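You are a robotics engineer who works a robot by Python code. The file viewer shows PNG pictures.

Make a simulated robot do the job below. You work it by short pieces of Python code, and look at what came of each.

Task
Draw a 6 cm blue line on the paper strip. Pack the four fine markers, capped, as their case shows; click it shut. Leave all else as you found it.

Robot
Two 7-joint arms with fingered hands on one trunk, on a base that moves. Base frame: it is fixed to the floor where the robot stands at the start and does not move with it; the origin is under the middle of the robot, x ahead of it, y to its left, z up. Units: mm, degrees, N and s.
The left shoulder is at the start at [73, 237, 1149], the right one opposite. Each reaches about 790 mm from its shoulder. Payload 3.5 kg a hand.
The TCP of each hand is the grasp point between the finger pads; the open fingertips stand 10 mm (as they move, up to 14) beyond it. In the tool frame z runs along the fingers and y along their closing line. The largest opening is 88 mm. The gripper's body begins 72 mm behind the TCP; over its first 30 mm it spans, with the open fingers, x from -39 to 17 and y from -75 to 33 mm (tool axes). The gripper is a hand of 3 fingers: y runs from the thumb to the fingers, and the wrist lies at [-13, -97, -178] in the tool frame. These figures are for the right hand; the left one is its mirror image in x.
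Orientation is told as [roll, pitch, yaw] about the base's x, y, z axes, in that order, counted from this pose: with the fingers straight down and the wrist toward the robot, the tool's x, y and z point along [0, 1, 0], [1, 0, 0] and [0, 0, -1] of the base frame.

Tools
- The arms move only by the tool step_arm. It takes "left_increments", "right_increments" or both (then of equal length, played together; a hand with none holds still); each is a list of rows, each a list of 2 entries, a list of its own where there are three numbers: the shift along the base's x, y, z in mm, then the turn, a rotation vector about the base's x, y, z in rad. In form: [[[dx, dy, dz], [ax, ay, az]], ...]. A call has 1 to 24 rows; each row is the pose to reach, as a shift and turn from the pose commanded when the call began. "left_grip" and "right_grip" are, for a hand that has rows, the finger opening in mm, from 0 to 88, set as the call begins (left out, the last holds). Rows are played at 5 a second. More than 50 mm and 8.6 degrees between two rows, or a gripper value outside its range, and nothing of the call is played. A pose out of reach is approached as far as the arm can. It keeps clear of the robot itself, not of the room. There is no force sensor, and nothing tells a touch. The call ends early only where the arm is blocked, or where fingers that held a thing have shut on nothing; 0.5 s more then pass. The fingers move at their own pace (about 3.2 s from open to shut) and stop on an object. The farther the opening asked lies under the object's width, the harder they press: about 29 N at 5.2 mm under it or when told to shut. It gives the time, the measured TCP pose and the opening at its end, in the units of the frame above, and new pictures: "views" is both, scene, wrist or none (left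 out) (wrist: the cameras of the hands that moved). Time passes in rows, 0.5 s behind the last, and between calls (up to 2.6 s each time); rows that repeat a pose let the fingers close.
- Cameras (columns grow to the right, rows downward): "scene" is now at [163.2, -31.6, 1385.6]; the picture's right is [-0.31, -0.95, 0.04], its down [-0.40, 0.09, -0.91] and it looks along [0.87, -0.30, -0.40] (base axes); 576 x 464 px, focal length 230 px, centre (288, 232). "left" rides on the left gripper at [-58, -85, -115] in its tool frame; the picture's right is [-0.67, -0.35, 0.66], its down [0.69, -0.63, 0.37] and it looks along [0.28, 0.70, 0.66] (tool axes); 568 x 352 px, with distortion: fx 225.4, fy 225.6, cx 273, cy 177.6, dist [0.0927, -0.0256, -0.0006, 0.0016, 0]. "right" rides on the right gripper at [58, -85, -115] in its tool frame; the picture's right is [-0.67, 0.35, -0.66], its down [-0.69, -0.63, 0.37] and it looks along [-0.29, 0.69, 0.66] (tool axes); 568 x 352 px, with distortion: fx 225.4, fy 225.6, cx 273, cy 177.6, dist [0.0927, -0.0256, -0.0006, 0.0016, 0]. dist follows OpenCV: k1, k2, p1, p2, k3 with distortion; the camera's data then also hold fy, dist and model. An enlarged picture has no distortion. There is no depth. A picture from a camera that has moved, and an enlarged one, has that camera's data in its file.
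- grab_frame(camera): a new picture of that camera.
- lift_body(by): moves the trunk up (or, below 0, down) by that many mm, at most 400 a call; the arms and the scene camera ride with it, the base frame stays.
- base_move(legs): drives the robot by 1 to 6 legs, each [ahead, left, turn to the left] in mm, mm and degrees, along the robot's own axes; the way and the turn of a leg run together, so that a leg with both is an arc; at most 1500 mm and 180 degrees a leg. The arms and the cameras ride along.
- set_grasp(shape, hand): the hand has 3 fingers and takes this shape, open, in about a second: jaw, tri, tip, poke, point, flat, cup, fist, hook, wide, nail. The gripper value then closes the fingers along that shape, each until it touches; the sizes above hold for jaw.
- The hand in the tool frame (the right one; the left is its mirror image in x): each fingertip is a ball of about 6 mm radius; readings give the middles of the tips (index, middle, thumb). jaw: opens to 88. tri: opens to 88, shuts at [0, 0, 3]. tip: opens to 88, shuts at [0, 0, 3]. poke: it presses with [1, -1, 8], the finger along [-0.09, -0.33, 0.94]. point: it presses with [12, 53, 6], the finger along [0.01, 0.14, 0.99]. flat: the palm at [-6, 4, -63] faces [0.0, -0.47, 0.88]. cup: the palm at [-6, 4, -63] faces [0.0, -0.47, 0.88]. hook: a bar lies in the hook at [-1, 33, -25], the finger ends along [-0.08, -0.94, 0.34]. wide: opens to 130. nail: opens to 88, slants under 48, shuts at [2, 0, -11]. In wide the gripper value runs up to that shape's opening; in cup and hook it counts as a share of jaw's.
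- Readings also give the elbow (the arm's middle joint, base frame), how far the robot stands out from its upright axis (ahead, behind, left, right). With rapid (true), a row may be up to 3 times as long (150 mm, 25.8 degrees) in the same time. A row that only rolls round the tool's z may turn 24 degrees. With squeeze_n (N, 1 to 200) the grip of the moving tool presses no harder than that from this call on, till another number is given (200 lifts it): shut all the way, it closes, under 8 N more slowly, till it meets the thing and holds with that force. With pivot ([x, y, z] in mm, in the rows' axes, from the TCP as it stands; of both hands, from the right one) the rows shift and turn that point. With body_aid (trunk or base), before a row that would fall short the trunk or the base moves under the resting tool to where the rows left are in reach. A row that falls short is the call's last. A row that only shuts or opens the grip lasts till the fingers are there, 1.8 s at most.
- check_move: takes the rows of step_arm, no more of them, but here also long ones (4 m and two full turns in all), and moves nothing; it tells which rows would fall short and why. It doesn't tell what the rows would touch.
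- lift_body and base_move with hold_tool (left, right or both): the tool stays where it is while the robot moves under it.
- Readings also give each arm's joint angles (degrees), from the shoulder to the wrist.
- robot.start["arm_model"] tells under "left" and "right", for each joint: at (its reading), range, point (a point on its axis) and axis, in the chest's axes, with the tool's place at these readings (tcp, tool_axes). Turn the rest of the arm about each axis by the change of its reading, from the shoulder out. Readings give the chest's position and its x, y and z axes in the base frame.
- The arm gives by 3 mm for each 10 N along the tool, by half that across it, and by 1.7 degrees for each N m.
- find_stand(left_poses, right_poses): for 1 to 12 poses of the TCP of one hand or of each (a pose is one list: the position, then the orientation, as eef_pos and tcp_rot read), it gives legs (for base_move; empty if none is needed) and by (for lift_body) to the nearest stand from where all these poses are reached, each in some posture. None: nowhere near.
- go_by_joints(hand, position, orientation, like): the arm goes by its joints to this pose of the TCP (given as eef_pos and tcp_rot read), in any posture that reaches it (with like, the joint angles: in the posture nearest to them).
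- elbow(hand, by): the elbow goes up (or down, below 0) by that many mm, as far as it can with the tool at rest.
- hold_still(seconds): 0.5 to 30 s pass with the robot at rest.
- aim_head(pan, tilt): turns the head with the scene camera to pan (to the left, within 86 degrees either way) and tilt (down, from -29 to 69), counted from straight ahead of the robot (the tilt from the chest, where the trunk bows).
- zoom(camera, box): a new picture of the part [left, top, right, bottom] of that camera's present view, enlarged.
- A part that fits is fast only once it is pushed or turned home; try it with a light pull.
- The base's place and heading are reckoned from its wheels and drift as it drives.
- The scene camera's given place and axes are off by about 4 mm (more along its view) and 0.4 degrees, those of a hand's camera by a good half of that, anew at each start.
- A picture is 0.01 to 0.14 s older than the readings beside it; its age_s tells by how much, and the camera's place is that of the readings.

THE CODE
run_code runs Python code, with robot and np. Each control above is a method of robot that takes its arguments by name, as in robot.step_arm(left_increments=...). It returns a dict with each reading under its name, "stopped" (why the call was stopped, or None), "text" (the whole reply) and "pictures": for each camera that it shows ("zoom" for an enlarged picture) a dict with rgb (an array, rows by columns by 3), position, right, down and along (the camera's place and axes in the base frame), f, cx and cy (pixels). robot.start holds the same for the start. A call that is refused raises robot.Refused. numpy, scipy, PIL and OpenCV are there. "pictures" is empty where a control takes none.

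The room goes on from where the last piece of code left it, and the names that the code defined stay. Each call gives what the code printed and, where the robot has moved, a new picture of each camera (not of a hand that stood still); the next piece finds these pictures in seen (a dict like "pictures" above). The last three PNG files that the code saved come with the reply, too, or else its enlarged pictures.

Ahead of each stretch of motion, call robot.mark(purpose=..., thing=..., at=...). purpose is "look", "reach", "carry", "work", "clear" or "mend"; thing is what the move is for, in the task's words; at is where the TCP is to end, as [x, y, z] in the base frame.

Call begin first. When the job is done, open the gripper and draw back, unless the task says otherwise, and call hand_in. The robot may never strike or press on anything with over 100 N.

Request:
begin()

```text
The code runs in /workdir/runs/start0.
clock: 0.0
left_eef_pos: [556.7, 67.8, 1057.6]
left_tcp_rot: [0.2, 0.1, 0.1]
left_gripper_width: 87.6
left_shape: jaw
left_fingertips: [[-4.2, 48.9, 1.8], [9.6, 49.8, 3.1], [0.2, -49.6, 1.0]]
left_joint angles: [66.6, -12.6, 7.3, 99.6, 47.5, -157.4, 74.1]
left_elbow: [306.0, 120.8, 995.3]
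right_eef_pos: [435.7, -355.8, 942.9]
right_tcp_rot: [0.0, 0.1, 0.1]
right_gripper_width: 87.7
right_shape: jaw
right_fingertips: [[4.8, 49.7, 2.5], [-9.1, 50.5, 3.7], [0.0, -50.2, 1.3]]
right_joint angles: [18.6, 98.2, -17.5, 129.3, 78.0, -63.1, 72.4]
right_elbow: [108.7, -534.5, 1179.0]
trunk travel left (down, up): [-222.0, 232.0]
robot x, y, heading: [3.8, -0.3, -0.1]
stands out: [620.0, 258.0, 316.0, 609.0]
chest position: [16.2, -2.2, 1145.0]
chest axes: [[0.9893, 0.0002, -0.146], [0.0, 1.0, 0.0017], [0.146, -0.0017, 0.9893]]
head pan, tilt: [-18.0, 15.8]
at 0 s; pictures: scene, right, left
```

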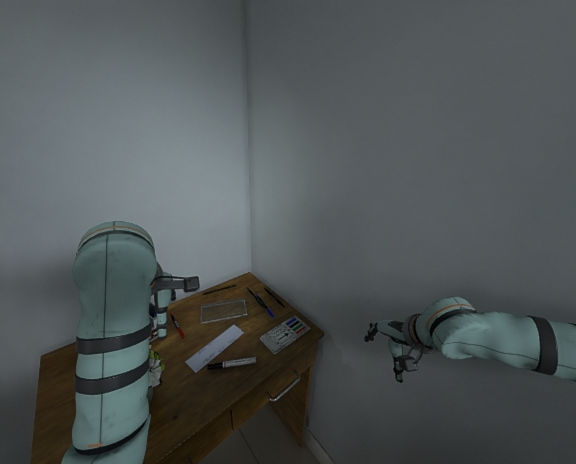

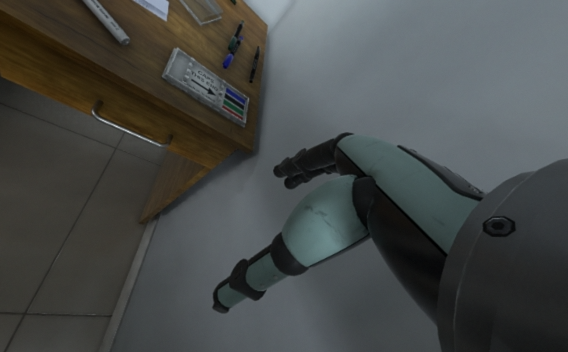

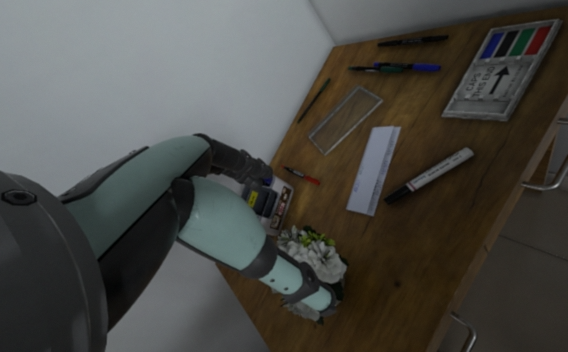

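```python
from PIL import Image
import cv2, json
print(robot.start.keys())
print(robot.start['arm_model'])
def save(p,name):
    Image.fromarray(p['rgb']).save(name)
z=robot.zoom(camera='scene',box=[160,260,330,400]); p=z['pictures']['zoom']; print(z['text']); print({k:v for k,v in p.items() if k!='rgb'}, p['rgb'].shape); save(p,'a.png')
z=robot.zoom(camera='left',box=[400,0,568,130]); p=z['pictures']['zoom']; save(p,'b.png')
z=robot.zoom(camera='left',box=[260,20,480,220]); p=z['pictures']['zoom']; save(p,'c.png')
```

```text
dict_keys(['stopped', 'text', 'clock', 'left_eef_pos', 'left_tcp_rot', 'left_gripper_width', 'left_shape', 'left_fingertips', 'left_joint angles', 'left_elbow', 'right_eef_pos', 'right_tcp_rot', 'right_gripper_width', 'right_shape', 'right_fingertips', 'right_joint angles', 'right_elbow', 'trunk travel left (down, up)', 'robot x, y, heading', 'stands out', 'chest position', 'chest axes', 'head pan, tilt', 'pictures', 'arm_model'])
{'left': {'at': [66.55, -12.62, 7.3, 99.64, 47.52, -157.41, 74.14], 'range': [[-66.0, 170.0], [-23.0, 147.0], [-147.0, 147.0], [2.0, 144.0], [-164.0, 164.0], [-164.0, 164.0], [-172.0, 172.0]], 'point': [[36.6, 174.9, 0.6], [54.9, 238.8, 12.0], [126.9, 205.0, -30.8], [308.0, 121.8, -105.3], [361.2, 102.1, -28.0], [421.5, 84.6, 156.0], [460.8, 84.6, 117.4]], 'axis': [[0.0006, -0.9558, -0.2939], [0.3953, -0.2697, 0.878], [-0.7973, 0.3739, 0.4738], [-0.4022, -0.9145, 0.0448], [-0.3102, 0.09, -0.9464], [-0.9405, -0.2378, -0.2429], [-0.7131, 0.001, 0.701]], 'slides': [False, False, False, False, False, False, False], 'tcp': [543.6, 71.7, -5.6], 'tool_axes': [[-0.0007, 1.0, -0.0021], [0.9891, 0.001, 0.1476], [0.1476, -0.002, -0.989]]}, 'right': {'at': [18.59, 98.16, -17.54, 129.3, 77.98, -63.1, 72.44], 'range': [[-66.0, 170.0],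 [-23.0, 147.0], [-147.0, 147.0], [2.0, 144.0], [-164.0, 164.0], [-164.0, 164.0], [-172.0, 172.0]], 'point': [[36.5, -171.1, 1.1], [42.9, -238.2, 2.3], [47.3, -327.3, 16.0], [86.6, -534.0, 48.2], [173.8, -494.2, 43.7], [317.9, -364.9, 26.5], [357.1, -365.0, -12.1]], 'axis': [[-0.0011, -0.9548, 0.2971], [-0.947, -0.0945, -0.3071], [0.0494, -0.9872, 0.1516], [-0.0175, 0.1509, 0.9884], [0.7415, 0.6651, -0.0884], [0.9358, -0.2595, 0.2386], [0.7128, -0.0017, -0.7014]], 'slides': [False, False, False, False, False, False, False], 'tcp': [439.9, -352.7, -135.2], 'tool_axes': [[-0.0009, 1.0, -0.0034], [0.9891, 0.0014, 0.1472], [0.1472, -0.0032, -0.9891]]}}
3.31 times; it has an f, cx and cy of its own
{'position': array([ 163.2,  -31.6, 1385.6]), 'right': array([-0.306 , -0.951 ,  0.0436]), 'down': array([-0.3961,  0.0856, -0.9142]), 'along': array([ 0.8657, -0.297 , -0.4029]), 'f': 762.8, 'cx': 430.5, 'cy': -92.8, 'age_s': 0.094} (464, 576, 3)
at 0 s; pictures: a.png, b.png, c.png
```

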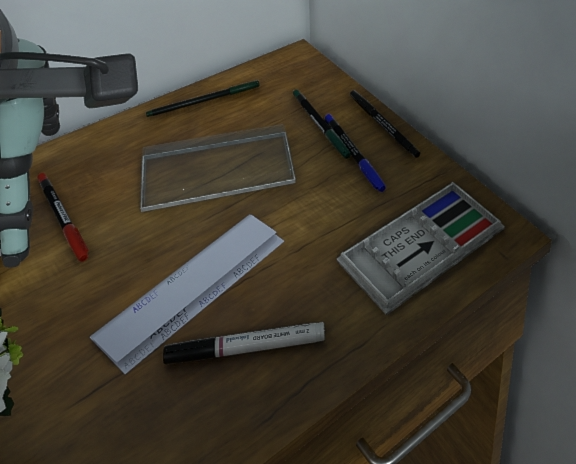

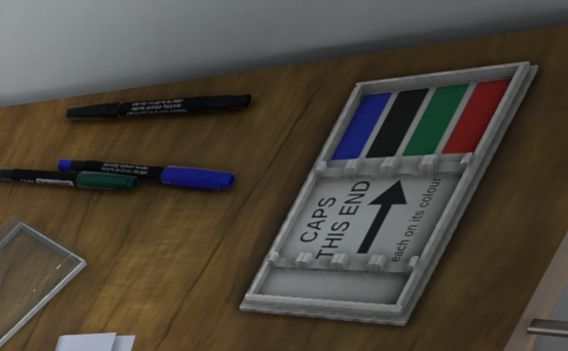

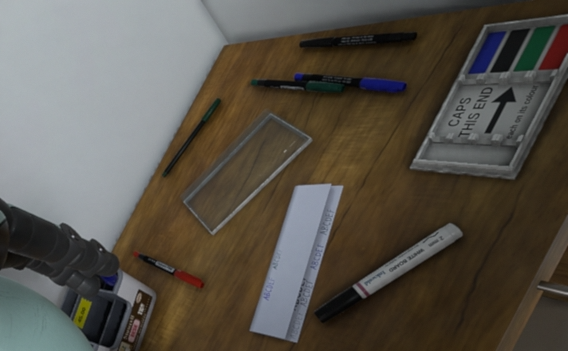

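```python
Z={}
def zoom(cam,box,name):
    z=robot.zoom(camera=cam,box=[int(v) for v in box]); p=z['pictures']['zoom']; Z[name]=p
    im=Image.fromarray(p['rgb']); im=im.resize((im.width*2,im.height*2),Image.BICUBIC); im.save(name+'.png'); return p
p=zoom('scene',[225,262,321,339],'s1'); print({k:v for k,v in p.items() if k!='rgb'})
p=zoom('scene',[165,275,261,352],'s2')
p=zoom('scene',[175,310,271,387],'s3')
```

```text
{'position': array([ 163.2,  -31.6, 1385.6]), 'right': array([-0.306 , -0.951 ,  0.0436]), 'down': array([-0.3961,  0.0856, -0.9142]), 'along': array([ 0.8657, -0.297 , -0.4029]), 'f': 1381.0, 'cx': 378.0, 'cy': -179.0, 'age_s': 0.094}
at 0 s; pictures: s1.png, s2.png, s3.png
```

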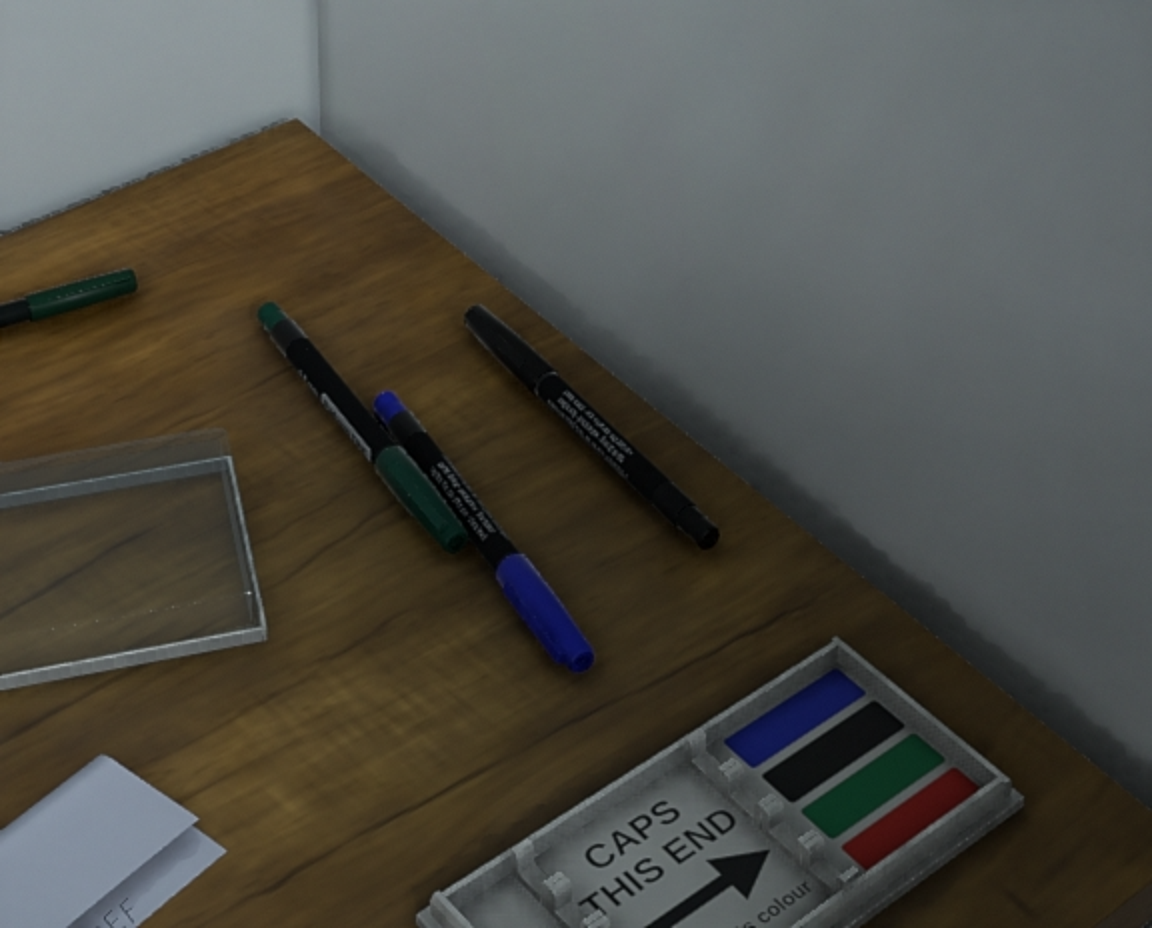

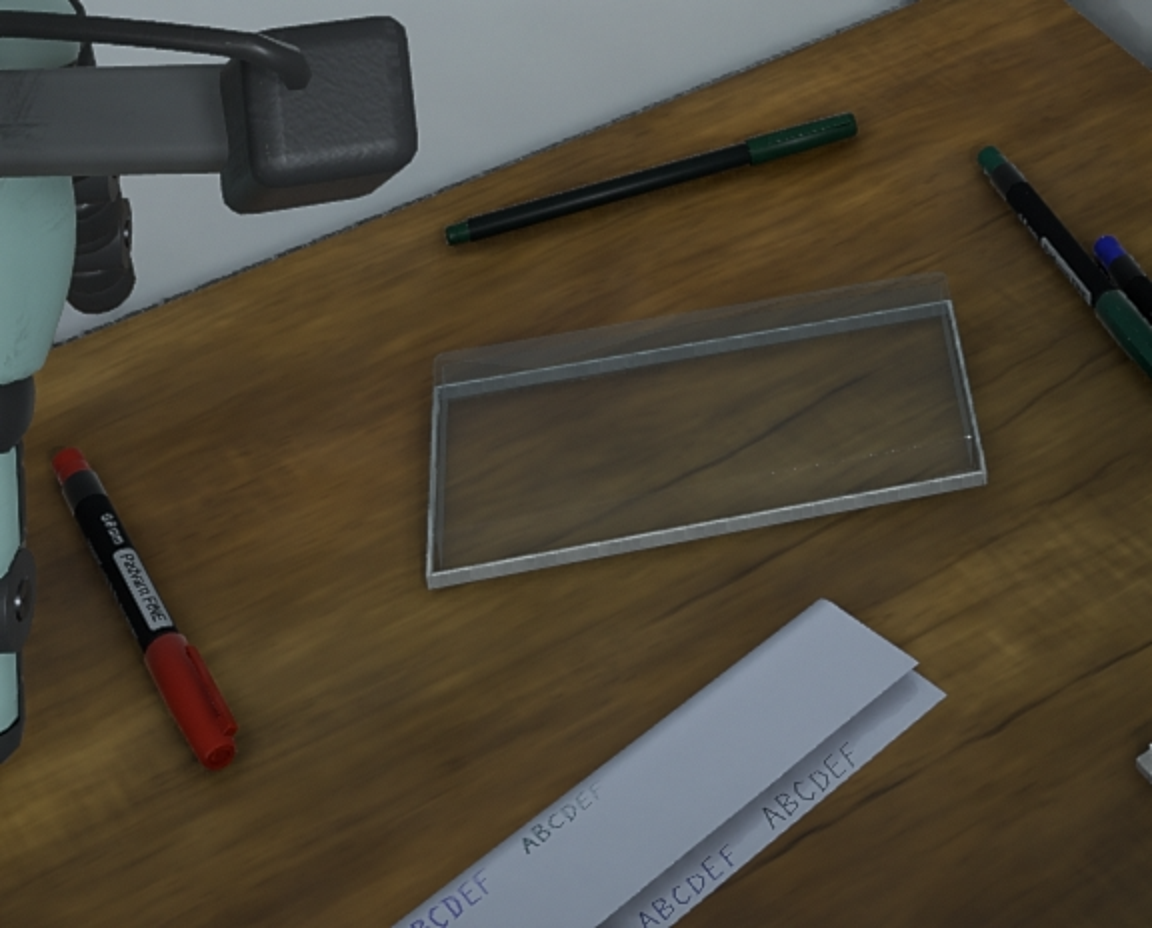

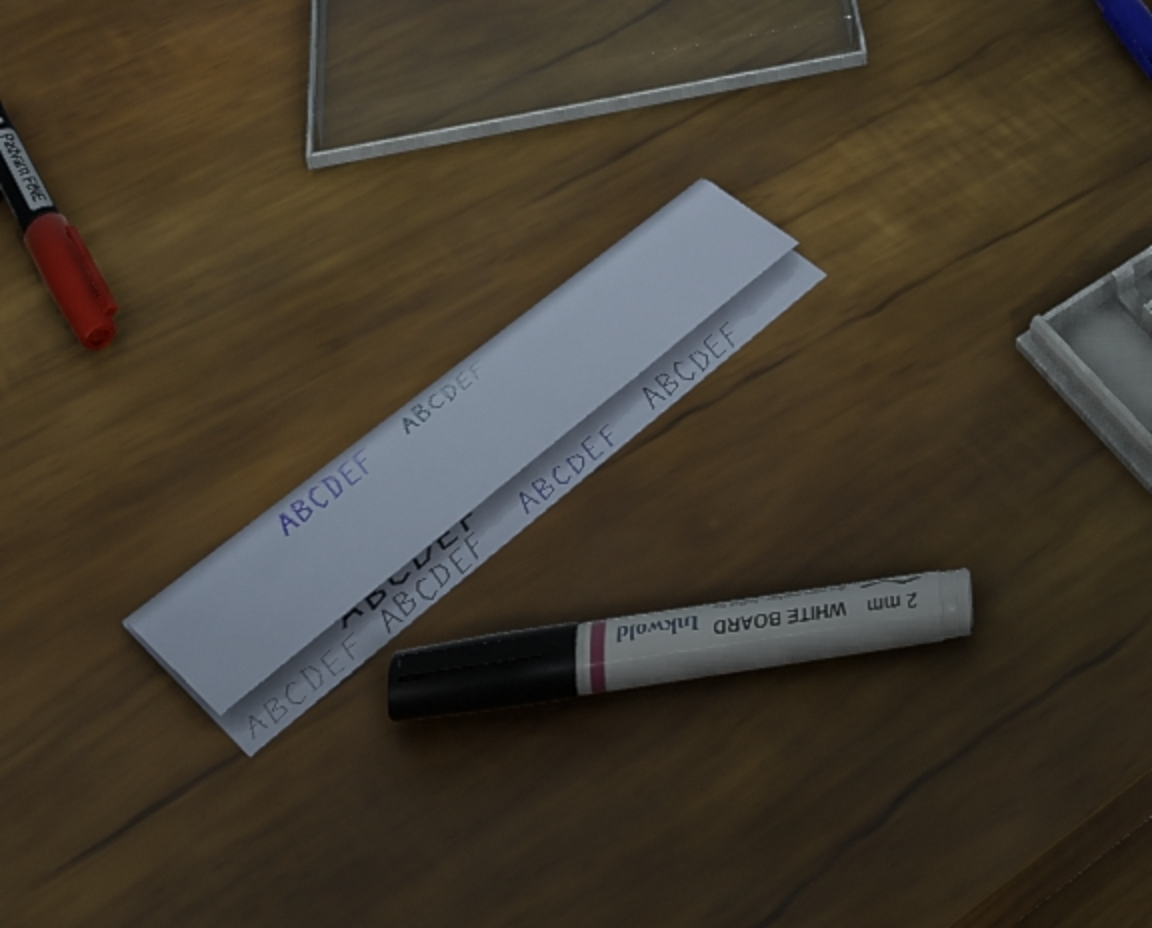

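```python
p=zoom('scene',[240,295,336,372],'s4')
p=zoom('left',[420,10,568,130],'l1'); print({k:v for k,v in p.items() if k!='rgb'})
p=zoom('right',[130,20,290,140],'r1'); print({k:v for k,v in p.items() if k!='rgb'})
```

```text
{'position': array([ 471.1,   10.7, 1172.5]), 'right': array([-0.3482, -0.6697, -0.656 ]), 'down': array([-0.6316,  0.6847, -0.3638]), 'along': array([ 0.6928,  0.2876, -0.6614]), 'f': 696.0, 'cx': -284.5, 'cy': 485.7, 'age_s': 0.116}
{'position': array([ 348.3, -297.2, 1059.4]), 'right': array([ 0.3502, -0.6696,  0.6549]), 'down': array([-0.6296, -0.686 , -0.3647]), 'along': array([ 0.6935, -0.2846, -0.6618]), 'f': 686.7, 'cx': 469.5, 'cy': 461.7, 'age_s': 0.104}
at 0 s; pictures: s4.png, l1.png, r1.png
```

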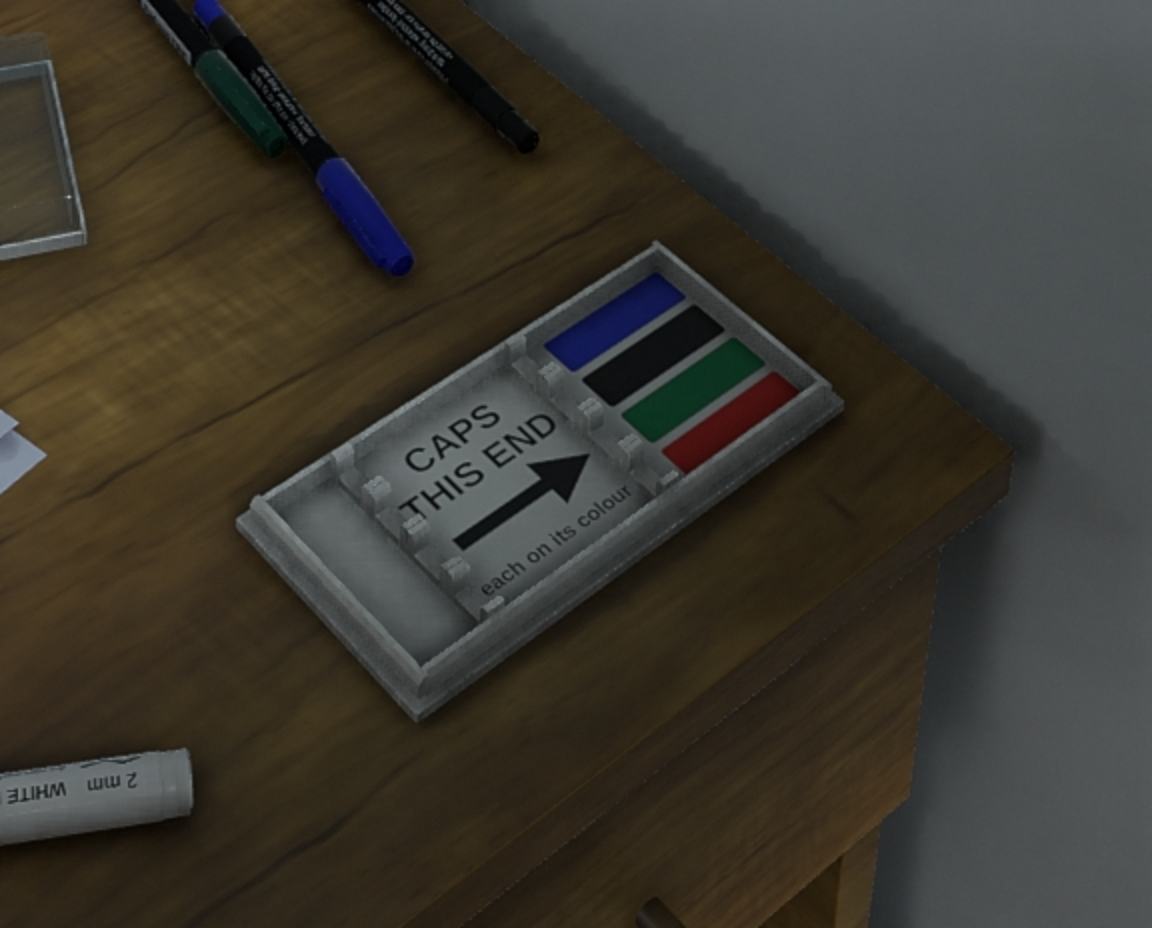

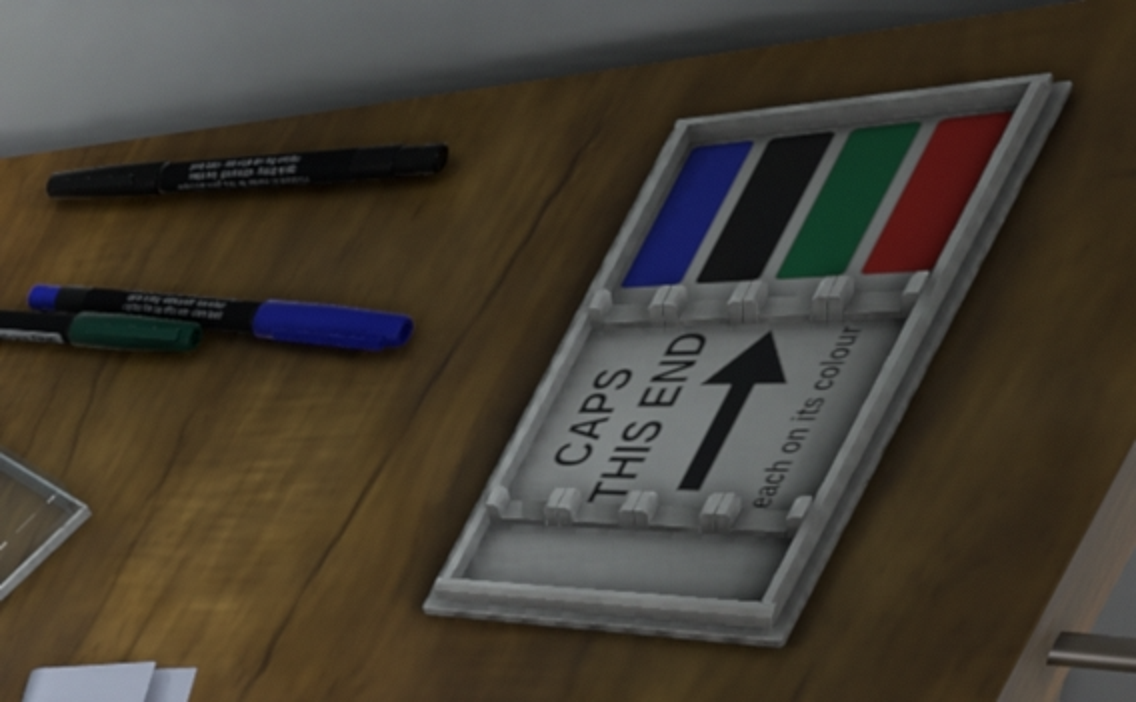

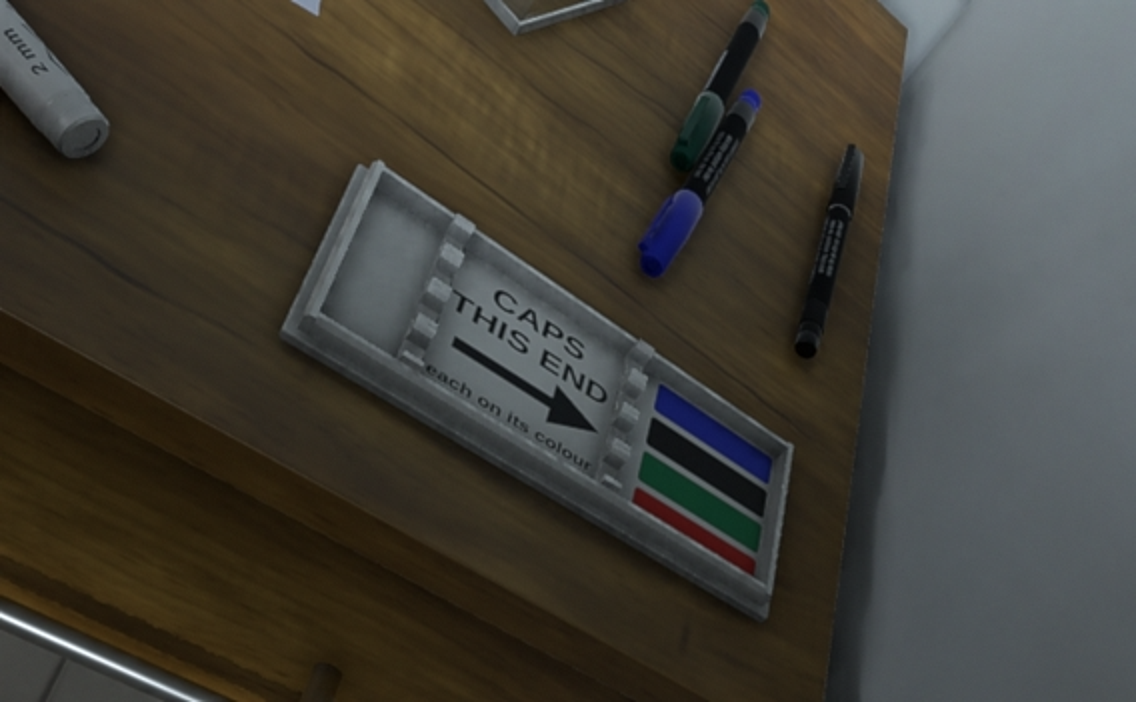

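```python
p=zoom('left',[335,10,455,90],'l2')
p=zoom('left',[270,70,410,190],'l3')
p=zoom('left',[330,115,490,220],'l4')
```

```text
at 0 s; pictures: l2.png, l3.png, l4.png
```

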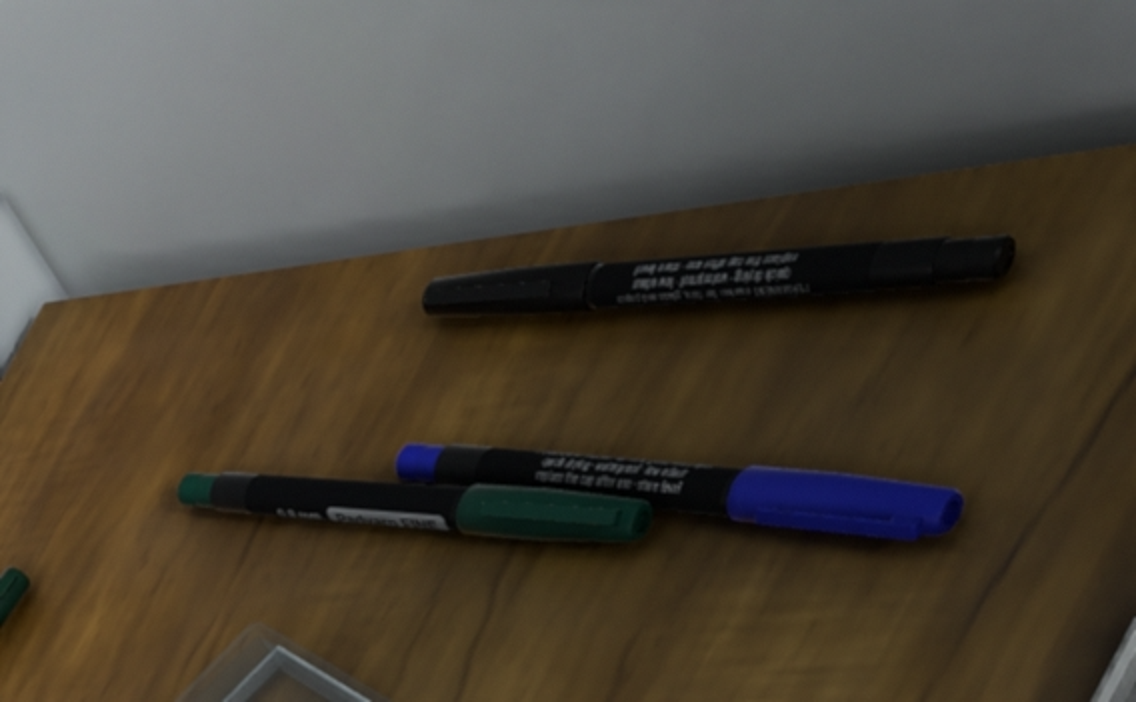

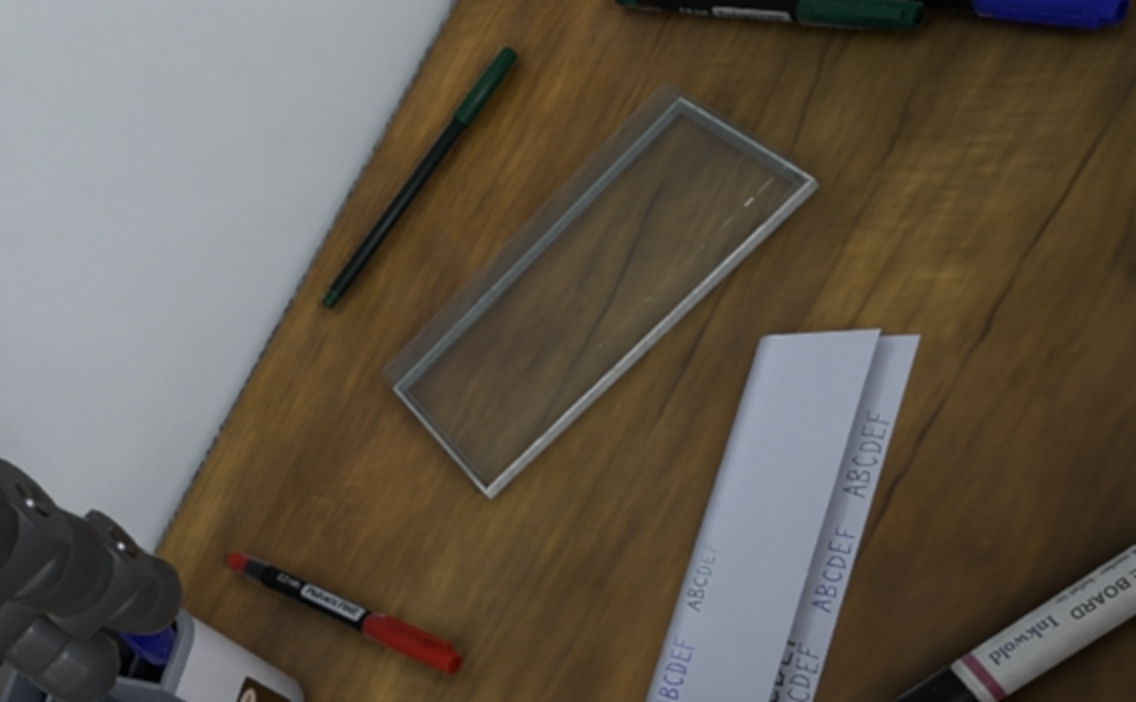

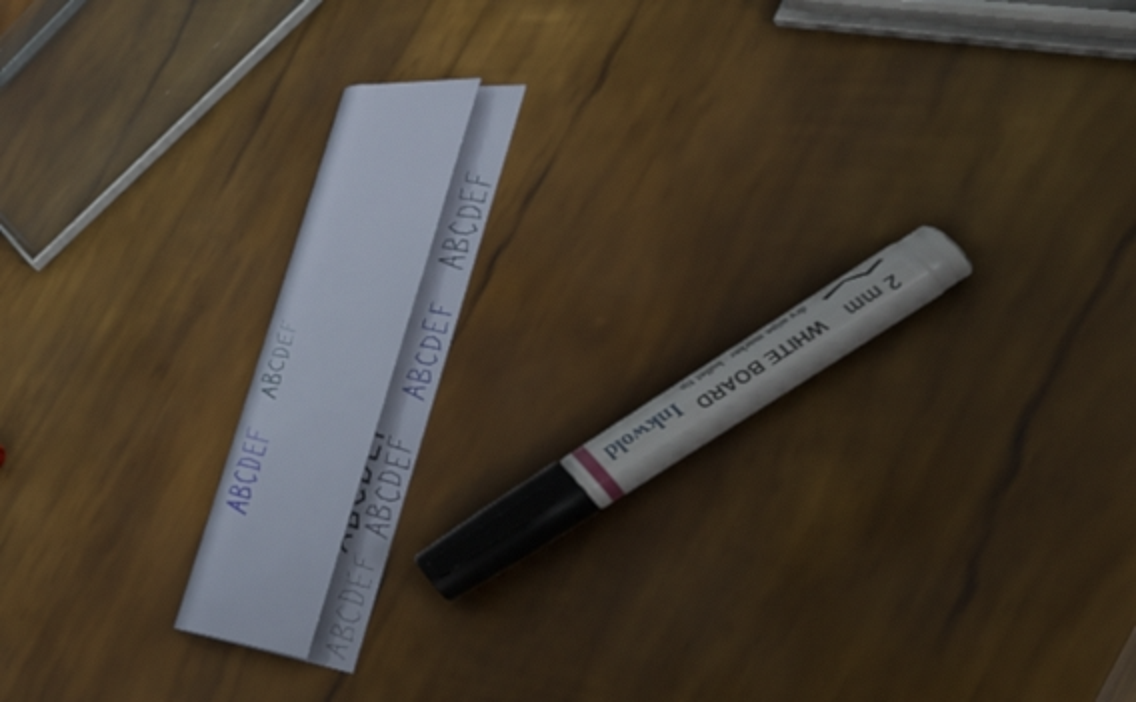

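```python
np.set_printoptions(precision=1,suppress=True,linewidth=160)
def ray(name,u,v,s=2):
    p=Z[name] if isinstance(name,str) else name
    d=np.array(p['along'])+np.array(p['right'])*(u/s-p['cx'])/p['f']+np.array(p['down'])*(v/s-p['cy'])/p['f']
    return np.array(p['position'],float), d/np.linalg.norm(d)
def tri(*obs):
    A=np.zeros((3,3));b=np.zeros(3);R=[]
    for o in obs:
        c,d=ray(*o);M=np.eye(3)-np.outer(d,d);A+=M;b+=M@c;R.append((c,M))
    x=np.linalg.solve(A,b)
    return x,np.array([np.linalg.norm(M@(x-c)) for c,M in R])
def onz(name,u,v,z):
    c,d=ray(name,u,v);return c+d*(z-c[2])/d[2]
def proj(name,X,s=2):
    p=Z[name] if isinstance(name,str) else name
    q=np.array(X,float)-p['position']
    zz=q@p['along']
    return np.stack([(p['cx']+p['f']*(q@p['right'])/zz)*s,(p['cy']+p['f']*(q@p['down'])/zz)*s],-1)
pts={
'arrow tip':[('s4',591,453),('l1',770,331),('r1',599,431)],
'blue far corner':[('s4',656,273),('l1',693,148)],
'blue near corner':[('s4',544,346),('l1',622,287),('r1',661,383)],
'green near corner':[('s4',621,411),('l1',777,278),('r1',645,452)],
'case rim cap/blue':[('s4',655,241),('l1',679,120),('r1',794,444)],
'case rim cap/red':[('s4',831,385),('l1',1051,74),('r1',772,587)],
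'case base tail/red':[('s4',418,720),('l1',781,645),('r1',280,337)],
'case base tail/blue':[('s4',237,524),('l1',424,611),('r1',359,167)],
'paper low far':[('s3',826,274),('l4',526,85),('r1',318,15)],
'paper up far':[('s3',798,243),('l4',480,78)],
'paper fold far':[('s3',702,179),('l4',347,87)],
'paper fold near':[('s3',123,624),('l4',175,628)],
'paper up near':[('s3',219,716),('l4',308,658)],
'paper low near':[('s3',250,756),('l4',353,673)],
'lid c1':[('s2',986,483),('l3',817,187),('r1',517,34)],
'lid c2':[('s2',428,588),('l3',491,498)],
'lid c3':[('s2',435,386),('l3',394,388)],
'lid c4':[('s2',950,300),('l3',679,96)],
'lid t3':[('s2',437,355),('l3',383,373)],
'lid t4':[('s2',944,272),('l3',667,84)],
'blue cap end':[('s1',581,660),('l2',953,511),('r1',652,266)],
'blue tail':[('s1',384,400),('l2',402,463),('r1',751,97)],
'green cap end':[('s1',456,541),('l2',643,520),('r1',681,160)],
'green tail':[('s1',266,310),('l2',183,490),('r1',762,6)],
'black tail':[('s1',709,538),('l2',1006,256),('r1',806,348)],
'black cap end':[('s1',473,313),('l2',427,297),('r1',853,150)],
'red cap end':[('s2',219,755),('l3',456,662)],
'red tail':[('s2',66,456),('l3',229,559)],
'desk corner':[('s1',297,119),('l2',46,303),('r1',907,31)],
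'wb tail':[('s3',970,602),('l4',950,248),('r1',86,138)],
'wb cap':[('s3',391,685),('l4',432,578)],
}
T={}
for k,o in pts.items():
    x,e=tri(*o);T[k]=x;print(k,x,e)
```

```text
arrow tip [ 712.6 -240.9  752.5] [3.1 1.  2.8]
blue far corner [ 777.8 -285.4  745.2] [1.4 1.4]
blue near corner [ 754.1 -240.   752.8] [3.1 0.9 2.6]
green near corner [ 723.7 -254.2  752.3] [2.2 0.6 2.1]
case rim cap/blue [ 778.6 -283.8  759.9] [2.9 0.8 2.7]
case rim cap/red [ 710.1 -312.7  761.9] [3.9 1.5 3.5]
case base tail/red [ 646.6 -172.5  747.8] [3.  0.7 2.4]
case base tail/blue [ 718.6 -139.7  749.7] [3.5 0.8 2.9]
paper low far [757.7 -92.8 748.2] [3.1 0.8 2.4]
paper up far [776.2 -88.  739.8] [1.6 1.6]
paper fold far [812.1 -63.9 735.6] [1.6 1.6]
paper fold near [710.3  91.8 726.7] [0.1 0.1]
paper up near [671.9  65.9 734.1] [0.6 0.6]
paper low near [661.5  59.  731.1] [0.4 0.4]
lid c1 [ 836.2 -116.1  748.5] [3.2 0.8 2.8]
lid c2 [863.7  50.7 719. ] [1. 1.]
lid c3 [959.5  50.6 716. ] [1.4 1.4]
lid c4 [ 924.  -117.7  746.7] [2.1 2.1]
lid t3 [949.3  47.7 737.2] [1.2 1.2]
lid t4 [ 919.  -115.2  762. ] [1.2 1.2]
blue cap end [ 794.7 -207.1  754.6] [2.6 0.5 2.2]
blue tail [ 931.2 -171.1  754.4] [2.7 1.2 2.2]
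green cap end [ 855.1 -180.8  755.4] [2.6 0.7 2.1]
green tail [ 990.3 -139.7  755.1] [2.8 1.  2.4]
black tail [ 836.1 -260.6  754.5] [2.6 0.8 2.3]
black cap end [ 966. -210.  758.] [2.7 1.4 1.9]
red cap end [807.5 104.7 725.7] [0.8 0.8]
red tail [965.5 168.2 709. ] [1.8 1.8]
desk corner [1117.7 -171.9  748.7] [2.1 0.7 1.5]
wb tail [ 640.9 -112.4  754.5] [3.4 0.7 2.8]
wb cap [664.4  25.3 740. ] [0.9 0.9]
at 0 s; pictures: none, as the robot has not moved
```

```python
Z['S0']=robot.start['pictures']['scene']
print({k:v for k,v in robot.start['pictures']['left'].items() if k!='rgb'})
for k,o in pts.items():
    print(k,[onz(*q,749 if ('paper' in k or 'lid c' in k or 'base' in k or 'desk' in k) else 755)[:2] for q in o])
print('front right',onz('s4',1014,452,749),'front',onz('s4',420,915,749))
print('back', onz('s2',60,345,749), onz('S0',41*2,356*2,749), onz('S0',33*2,460*2,749))
p=zoom('scene',[20,230,310,464],'s5')
p=zoom('scene',[220,320,400,464],'s6')
p=zoom('left',[200,140,400,340],'l5')
```

```text
{'position': array([ 471.1,   10.7, 1172.5]), 'right': array([-0.3, -0.7, -0.7]), 'down': array([-0.6,  0.7, -0.4]), 'along': array([ 0.7,  0.3, -0.7]), 'f': 225.4, 'cx': 273.0, 'cy': 177.6, 'fy': 225.6, 'dist': array([ 0.1, -0. , -0. ,  0. ,  0. ]), 'model': 'radial', 'age_s': 0.116}
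arrow tip [array([ 706.4, -239.7]), array([ 711.7, -238.5]), array([ 713.9, -241.4])]
blue far corner [array([ 766.6, -280.5]), array([ 772.2, -279.9])]
blue near corner [array([ 747.8, -238.6]), array([ 753.3, -238.1]), array([ 755.3, -240.7])]
green near corner [array([ 718.4, -252.8]), array([ 722.4, -251.9]), array([ 723.7, -254.8])]
case rim cap/blue [array([ 779.4, -284.7]), array([ 782.9, -286.7]), array([ 790.2, -284.3])]
case rim cap/red [array([ 711.1, -315.7]), array([ 714.8, -316.6]), array([ 724.1, -313.6])]
case base tail/red [array([ 642. , -171.9]), array([ 646.9, -171.8]), array([ 648.8, -172.5])]
case base tail/blue [array([ 714.6, -139.3]), array([ 719.8, -139.6]), array([ 723.9, -139. ])]
paper low far [array([752.8, -92.1]), array([758.1, -92.6]), array([760.4, -92.8])]
paper up far [array([766. , -85.9]), array([770.9, -87.2])]
paper fold far [array([797.3, -62. ]), array([803. , -62.9])]
paper fold near [array([691.8,  87.7]), array([698.3,  87.7])]
paper up near [array([660.3,  64.3]), array([665.1,  63.4])]
paper low near [array([647.8,  56.9]), array([653.8,  56.7])]
lid c1 [array([ 831.1, -115.3]), array([ 836.4, -115.5]), array([ 840.3, -116.3])]
lid c2 [array([831.9,  48. ]), array([838. ,  47.2])]
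lid c3 [array([919.4,  47.7]), array([924.9,  46.5])]
lid c4 [array([ 918.2, -116.4]), array([ 924.4, -118.3])]
lid t3 [array([926.9,  46.6]), array([930.6,  45.2])]
lid t4 [array([ 925.7, -115.6]), array([ 928.2, -118.1])]
blue cap end [array([ 790.8, -205.8]), array([ 795. , -206.9]), array([ 797.9, -207.6])]
blue tail [array([ 926.2, -170.6]), array([ 931.7, -170.1]), array([ 934.4, -171.4])]
green cap end [array([ 851.8, -179.9]), array([ 856.2, -180.8]), array([ 859.6, -180.8])]
green tail [array([ 985.9, -139. ]), array([ 991.5, -139.1]), array([ 995.7, -139.8])]
black tail [array([ 831.8, -259.5]), array([ 836.3, -259.7]), array([ 839.3, -261.2])]
black cap end [array([ 965.5, -210.7]), array([ 971.1, -210.8]), array([ 976.2, -209.3])]
red cap end [array([779. ,  99.4]), array([785.3,  97.8])]
red tail [array([909.2, 153.1]), array([917.9, 154. ])]
desk corner [array([1113.7, -170.8]), array([1118.6, -171.9]), array([1120.2, -172.5])]
wb tail [array([ 636.2, -111.7]), array([ 641.4, -112.3]), array([ 644.2, -111.9])]
wb cap [array([652.6,  24.9]), array([657.9,  23.9])]
front right [ 679.  -360.2  749. ] front [ 591.  -158.9  749. ]
back [970.1 163.2 749. ] [825.8 488.4 749. ] [544.4 363.1 749. ]
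at 0 s; pictures: s5.png, s6.png, l5.png
```

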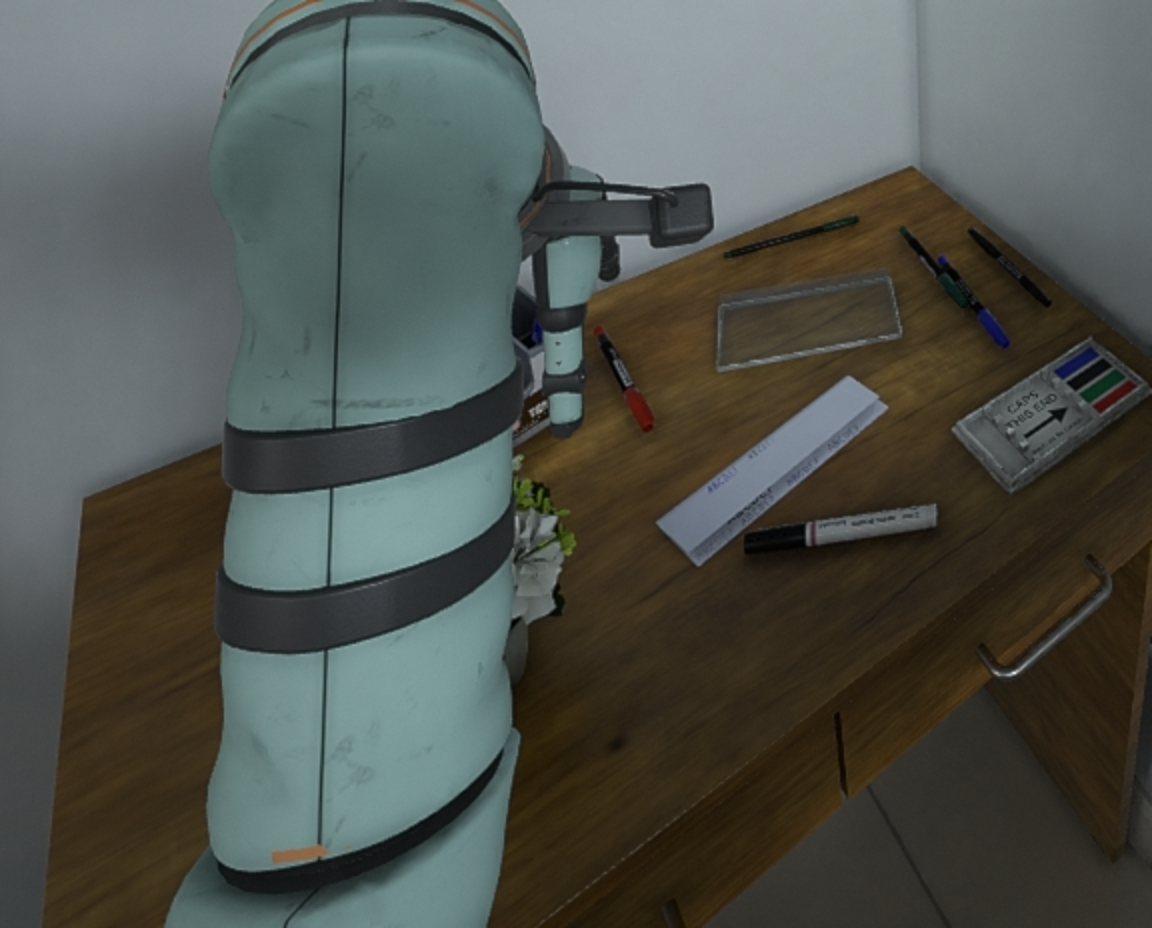

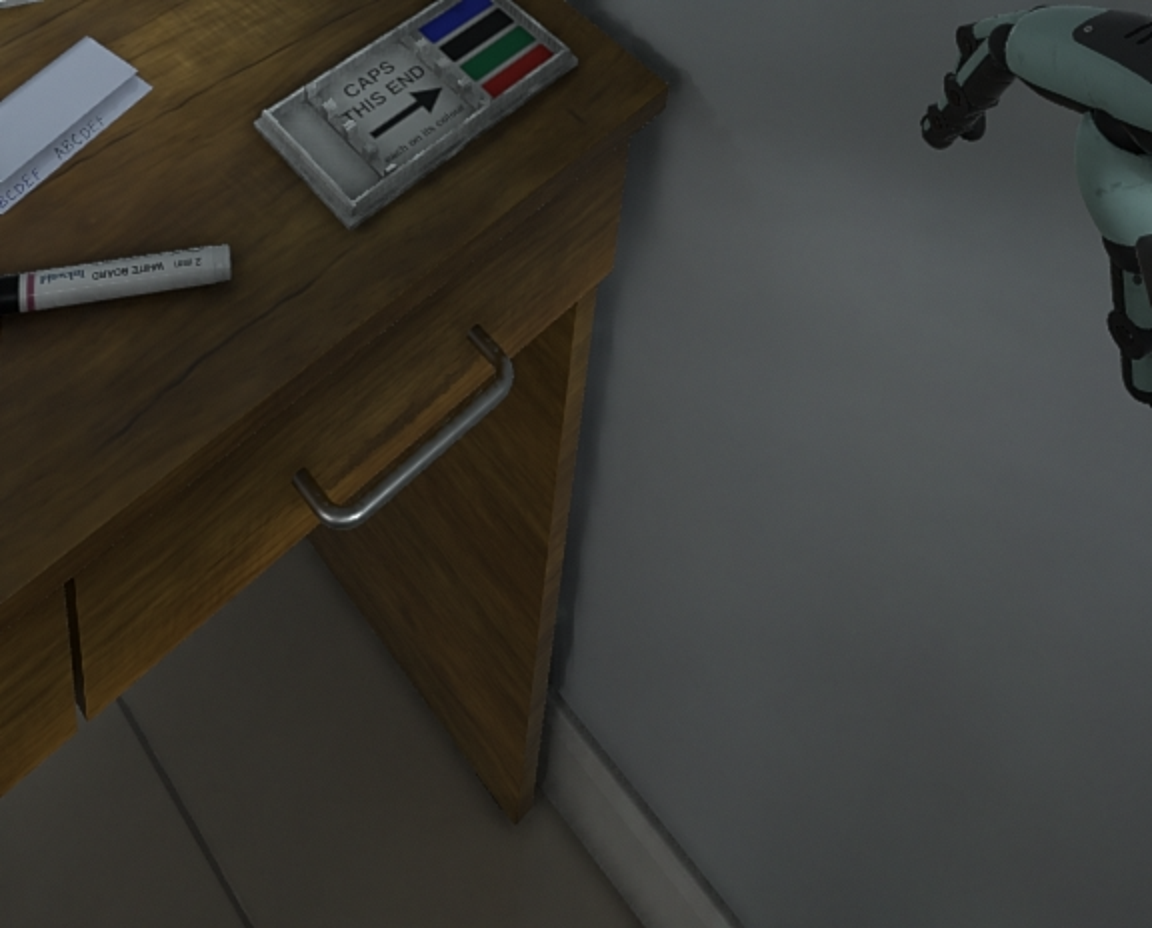

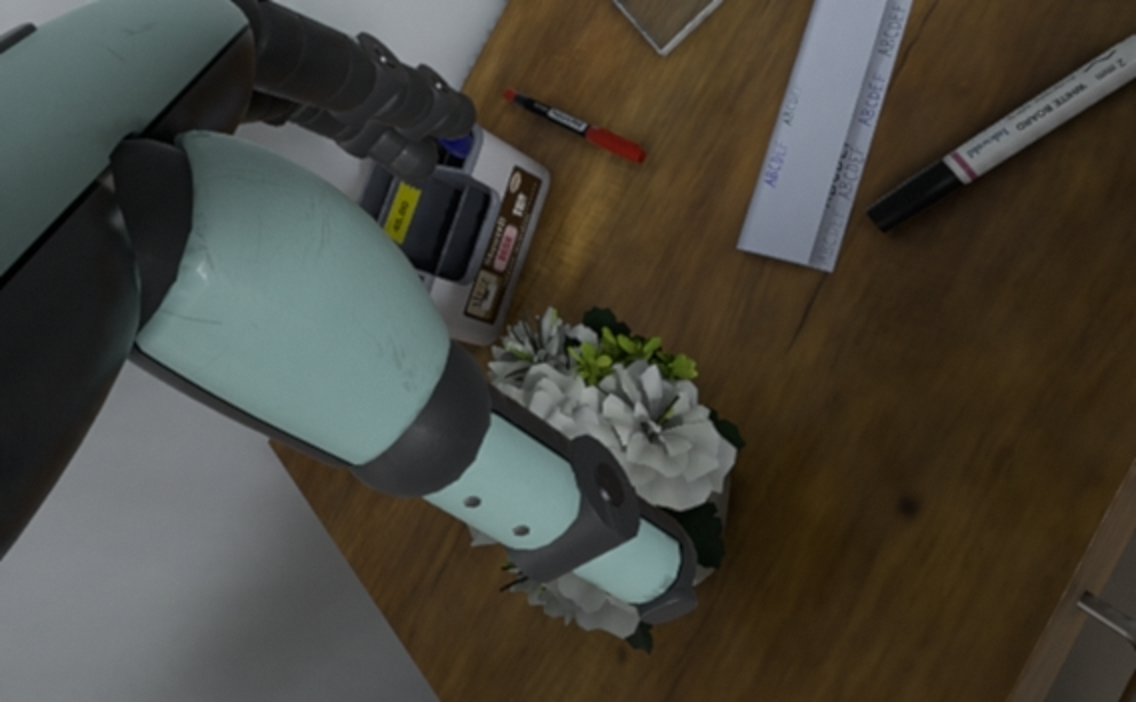

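```python
from scipy.spatial.transform import Rotation as Rot
from scipy.optimize import least_squares
print('flower',tri(('s5',572,545),('l5',692,370)), tri(('s5',520,457),('l5',551,310)))
print('wall', onz('s6',517,823,0), onz('s6',640,922,0), onz('s6',545,795,0))
Dv=np.array([np.cos(np.radians(23.4)),np.sin(np.radians(23.4)),0]);Lv=np.array([-Dv[1],Dv[0],0])
for q in [onz('s6',517,823,0), onz('s6',640,922,0), onz('s6',545,795,0),onz('s4',1014,452,749),onz('s1',297,119,749)]: print(q@Dv,q@Lv)
R0=np.array([[0,1,0],[1,0,0],[0,0,-1.]]).T
def rpy2R(r): return Rot.from_euler('xyz',r,degrees=True).as_matrix()@R0
def R2rpy(R): return Rot.from_matrix(R@R0.T).as_euler('xyz',degrees=True)
AM=robot.start['arm_model']
def fk(hand,q,chest):
    m=AM[hand];R=np.eye(3);t=np.zeros(3);P=[];A=[]
    for i in range(7):
        p=np.array(m['point'][i]);a=np.array(m['axis'][i]);a=a/np.linalg.norm(a)
        P.append(R@p+t);A.append(R@a)
        Ri=cv2.Rodrigues(a*np.radians(q[i]-m['at'][i]))[0]
        t=R@(p-Ri@p)+t;R=R@Ri
    cp,cR=chest
    tcp=cR@(R@np.array(m['tcp'])+t)+cp
    return tcp,cR@R@np.array(m['tool_axes']).T,np.array(P)@cR.T+cp,np.array(A)@cR.T
def chest_of(r): return np.array(r['chest position']),np.array(r['chest axes']).T
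st=robot.start
for h in ['left','right']:
    print(fk(h,st[h+'_joint angles'],chest_of(st))[:3])
LP=[[850,-192,758,0,0,-75],[920,-160,758,0,0,-73],[890,-240,758,0,0,-69],[850,125,758,0,0,-68],[715,-228,770,0,0,24],[720,-225,770,0,0,-156],[880,-35,765,0,0,0]]
r=robot.find_stand(left_poses=LP);print(r['text'])
r=robot.find_stand(left_poses=LP[:5]+LP[6:]);print(r['text'])
r=robot.check_move(left_increments=[[[290,-260,-200],[0,0,-1.3]]]);print(r)
```

```text
flower (array([624.5, 122.5, 828.2]), array([0.5, 0.5])) (array([679.1, 157.4, 855.1]), array([0.8, 0.8]))
wall [ 689.8 -328.9    0. ] [ 611.7 -393.4    0. ] [ 699.5 -355.3    0. ]
502.47078975166977 -575.7605689200202
405.11207217385737 -603.9802477086047
500.8436747217183 -603.8353187288219
480.06808269156386 -600.212531919865
954.3129909244038 -599.0375868457628
(array([ 553.3,   69.7, 1060.5]), array([[-0.,  1.,  0.],
       [ 1.,  0.,  0.],
       [ 0.,  0., -1.]]), array([[  52.5,  172.7, 1140.5],
       [  72.3,  236.6, 1149.3],
       [ 137.3,  202.9, 1096.4],
       [ 305.7,  119.9,  996.3],
       [ 369.6,  100. , 1065. ],
       [ 456. ,   82.1, 1238.2],
       [ 489.3,   82.2, 1194.3]]))
(array([ 431.8, -354.7,  946.8]), array([[-0.,  1.,  0.],
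       [ 1.,  0., -0.],
       [-0.,  0., -1.]]), array([[  52.5, -173.3, 1140.5],
       [  59. , -240.4, 1140.6],
       [  65.3, -329.5, 1153.4],
       [ 108.9, -536.2, 1179.4],
       [ 194.5, -496.4, 1162.3],
       [ 334.6, -367.1, 1124.5],
       [ 367.8, -367.1, 1080.6]]))
legs: [[300.0, -150.0, 0.0]]
by: -200.0
legs: [[300.0, -150.0, 0.0]]
by: -200.0
{'stopped': None, 'text': 'left hand would fall short: row 1 (row 1: the arm is stretched; short by 226.0 mm and 39.0 degrees; no clear posture reaches the last pose from here; it does with the base 300.0 mm ahead and 0.0 to the left and the trunk moved by -150.0; with body_aid the robot looks for a place from which the rows are in reach)\nleft fingertips at the last pose, as now bent (base frame): [[854.0, -239.0, 857.0], [867.0, -237.0, 856.0], [832.0, -143.0, 858.0]]', 'left hand would fall short': 'row 1 (row 1: the arm is stretched; short by 226.0 mm and 39.0 degrees; no clear posture reaches the last pose from here; it does with the base 300.0 mm ahead and 0.0 to the left and the trunk moved by -150.0; with body_aid the robot looks for a place from which the rows are in reach)', 'left fingertips at the last pose, as now bent (base frame)': [[854.0, -239.0, 857.0], [867.0, -237.0, 856.0], [832.0, -143.0, 858.0]], 'pictures': {}}
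at 0 s; pictures: scene
```

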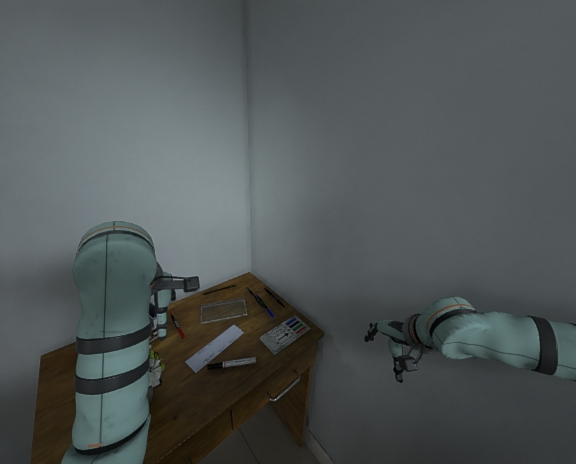

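```python
robot.mark(purpose='look',thing='desk and the room for the base',at=list(st['left_eef_pos']))
r=robot.aim_head(pan=-12,tilt=48);print(r['text'])
Z['S1']=r['pictures']['scene'];print({k:v for k,v in Z['S1'].items() if k!='rgb'})
def big(p,name,s=2):
    im=Image.fromarray(p['rgb']); im.resize((im.width*s,im.height*s),Image.BICUBIC).save(name+'.png')
big(Z['S1'],'S1')
```

```text
clock: 1.4
left_eef_pos: [556.7, 67.4, 1057.4]
left_tcp_rot: [0.2, 0.1, 0.1]
left_gripper_width: 87.6
left_shape: jaw
left_fingertips: [[-4.2, 48.9, 1.8], [9.6, 49.8, 3.1], [0.2, -49.6, 1.0]]
left_joint angles: [66.6, -12.7, 7.3, 99.5, 47.5, -157.4, 74.2]
left_elbow: [306.0, 120.8, 995.3]
right_eef_pos: [435.9, -355.4, 943.0]
right_tcp_rot: [0.1, 0.2, 0.1]
right_gripper_width: 87.5
right_shape: jaw
right_fingertips: [[4.8, 49.7, 2.5], [-9.1, 50.5, 3.7], [0.0, -50.2, 1.3]]
right_joint angles: [18.8, 98.0, -17.6, 129.2, 78.2, -63.3, 72.4]
right_elbow: [111.4, -534.6, 1178.7]
trunk travel left (down, up): [-222.0, 232.0]
robot x, y, heading: [3.8, -0.3, -0.1]
stands out: [620.0, 258.0, 316.0, 609.0]
chest position: [16.2, -2.3, 1145.0]
chest axes: [[0.9893, 0.0003, -0.146], [0.0, 1.0, 0.0017], [0.146, -0.0017, 0.9893]]
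head pan, tilt: [-12.1, 48.0]
{'position': array([ 143.8,  -19. , 1337.6]), 'right': array([-0.2, -1. ,  0. ]), 'down': array([-0.8,  0.2, -0.6]), 'along': array([ 0.5, -0.1, -0.8]), 'f': 230.2, 'cx': 288.0, 'cy': 232.0, 'age_s': 0.11}
at 1 s; pictures: scene, S1.png
```

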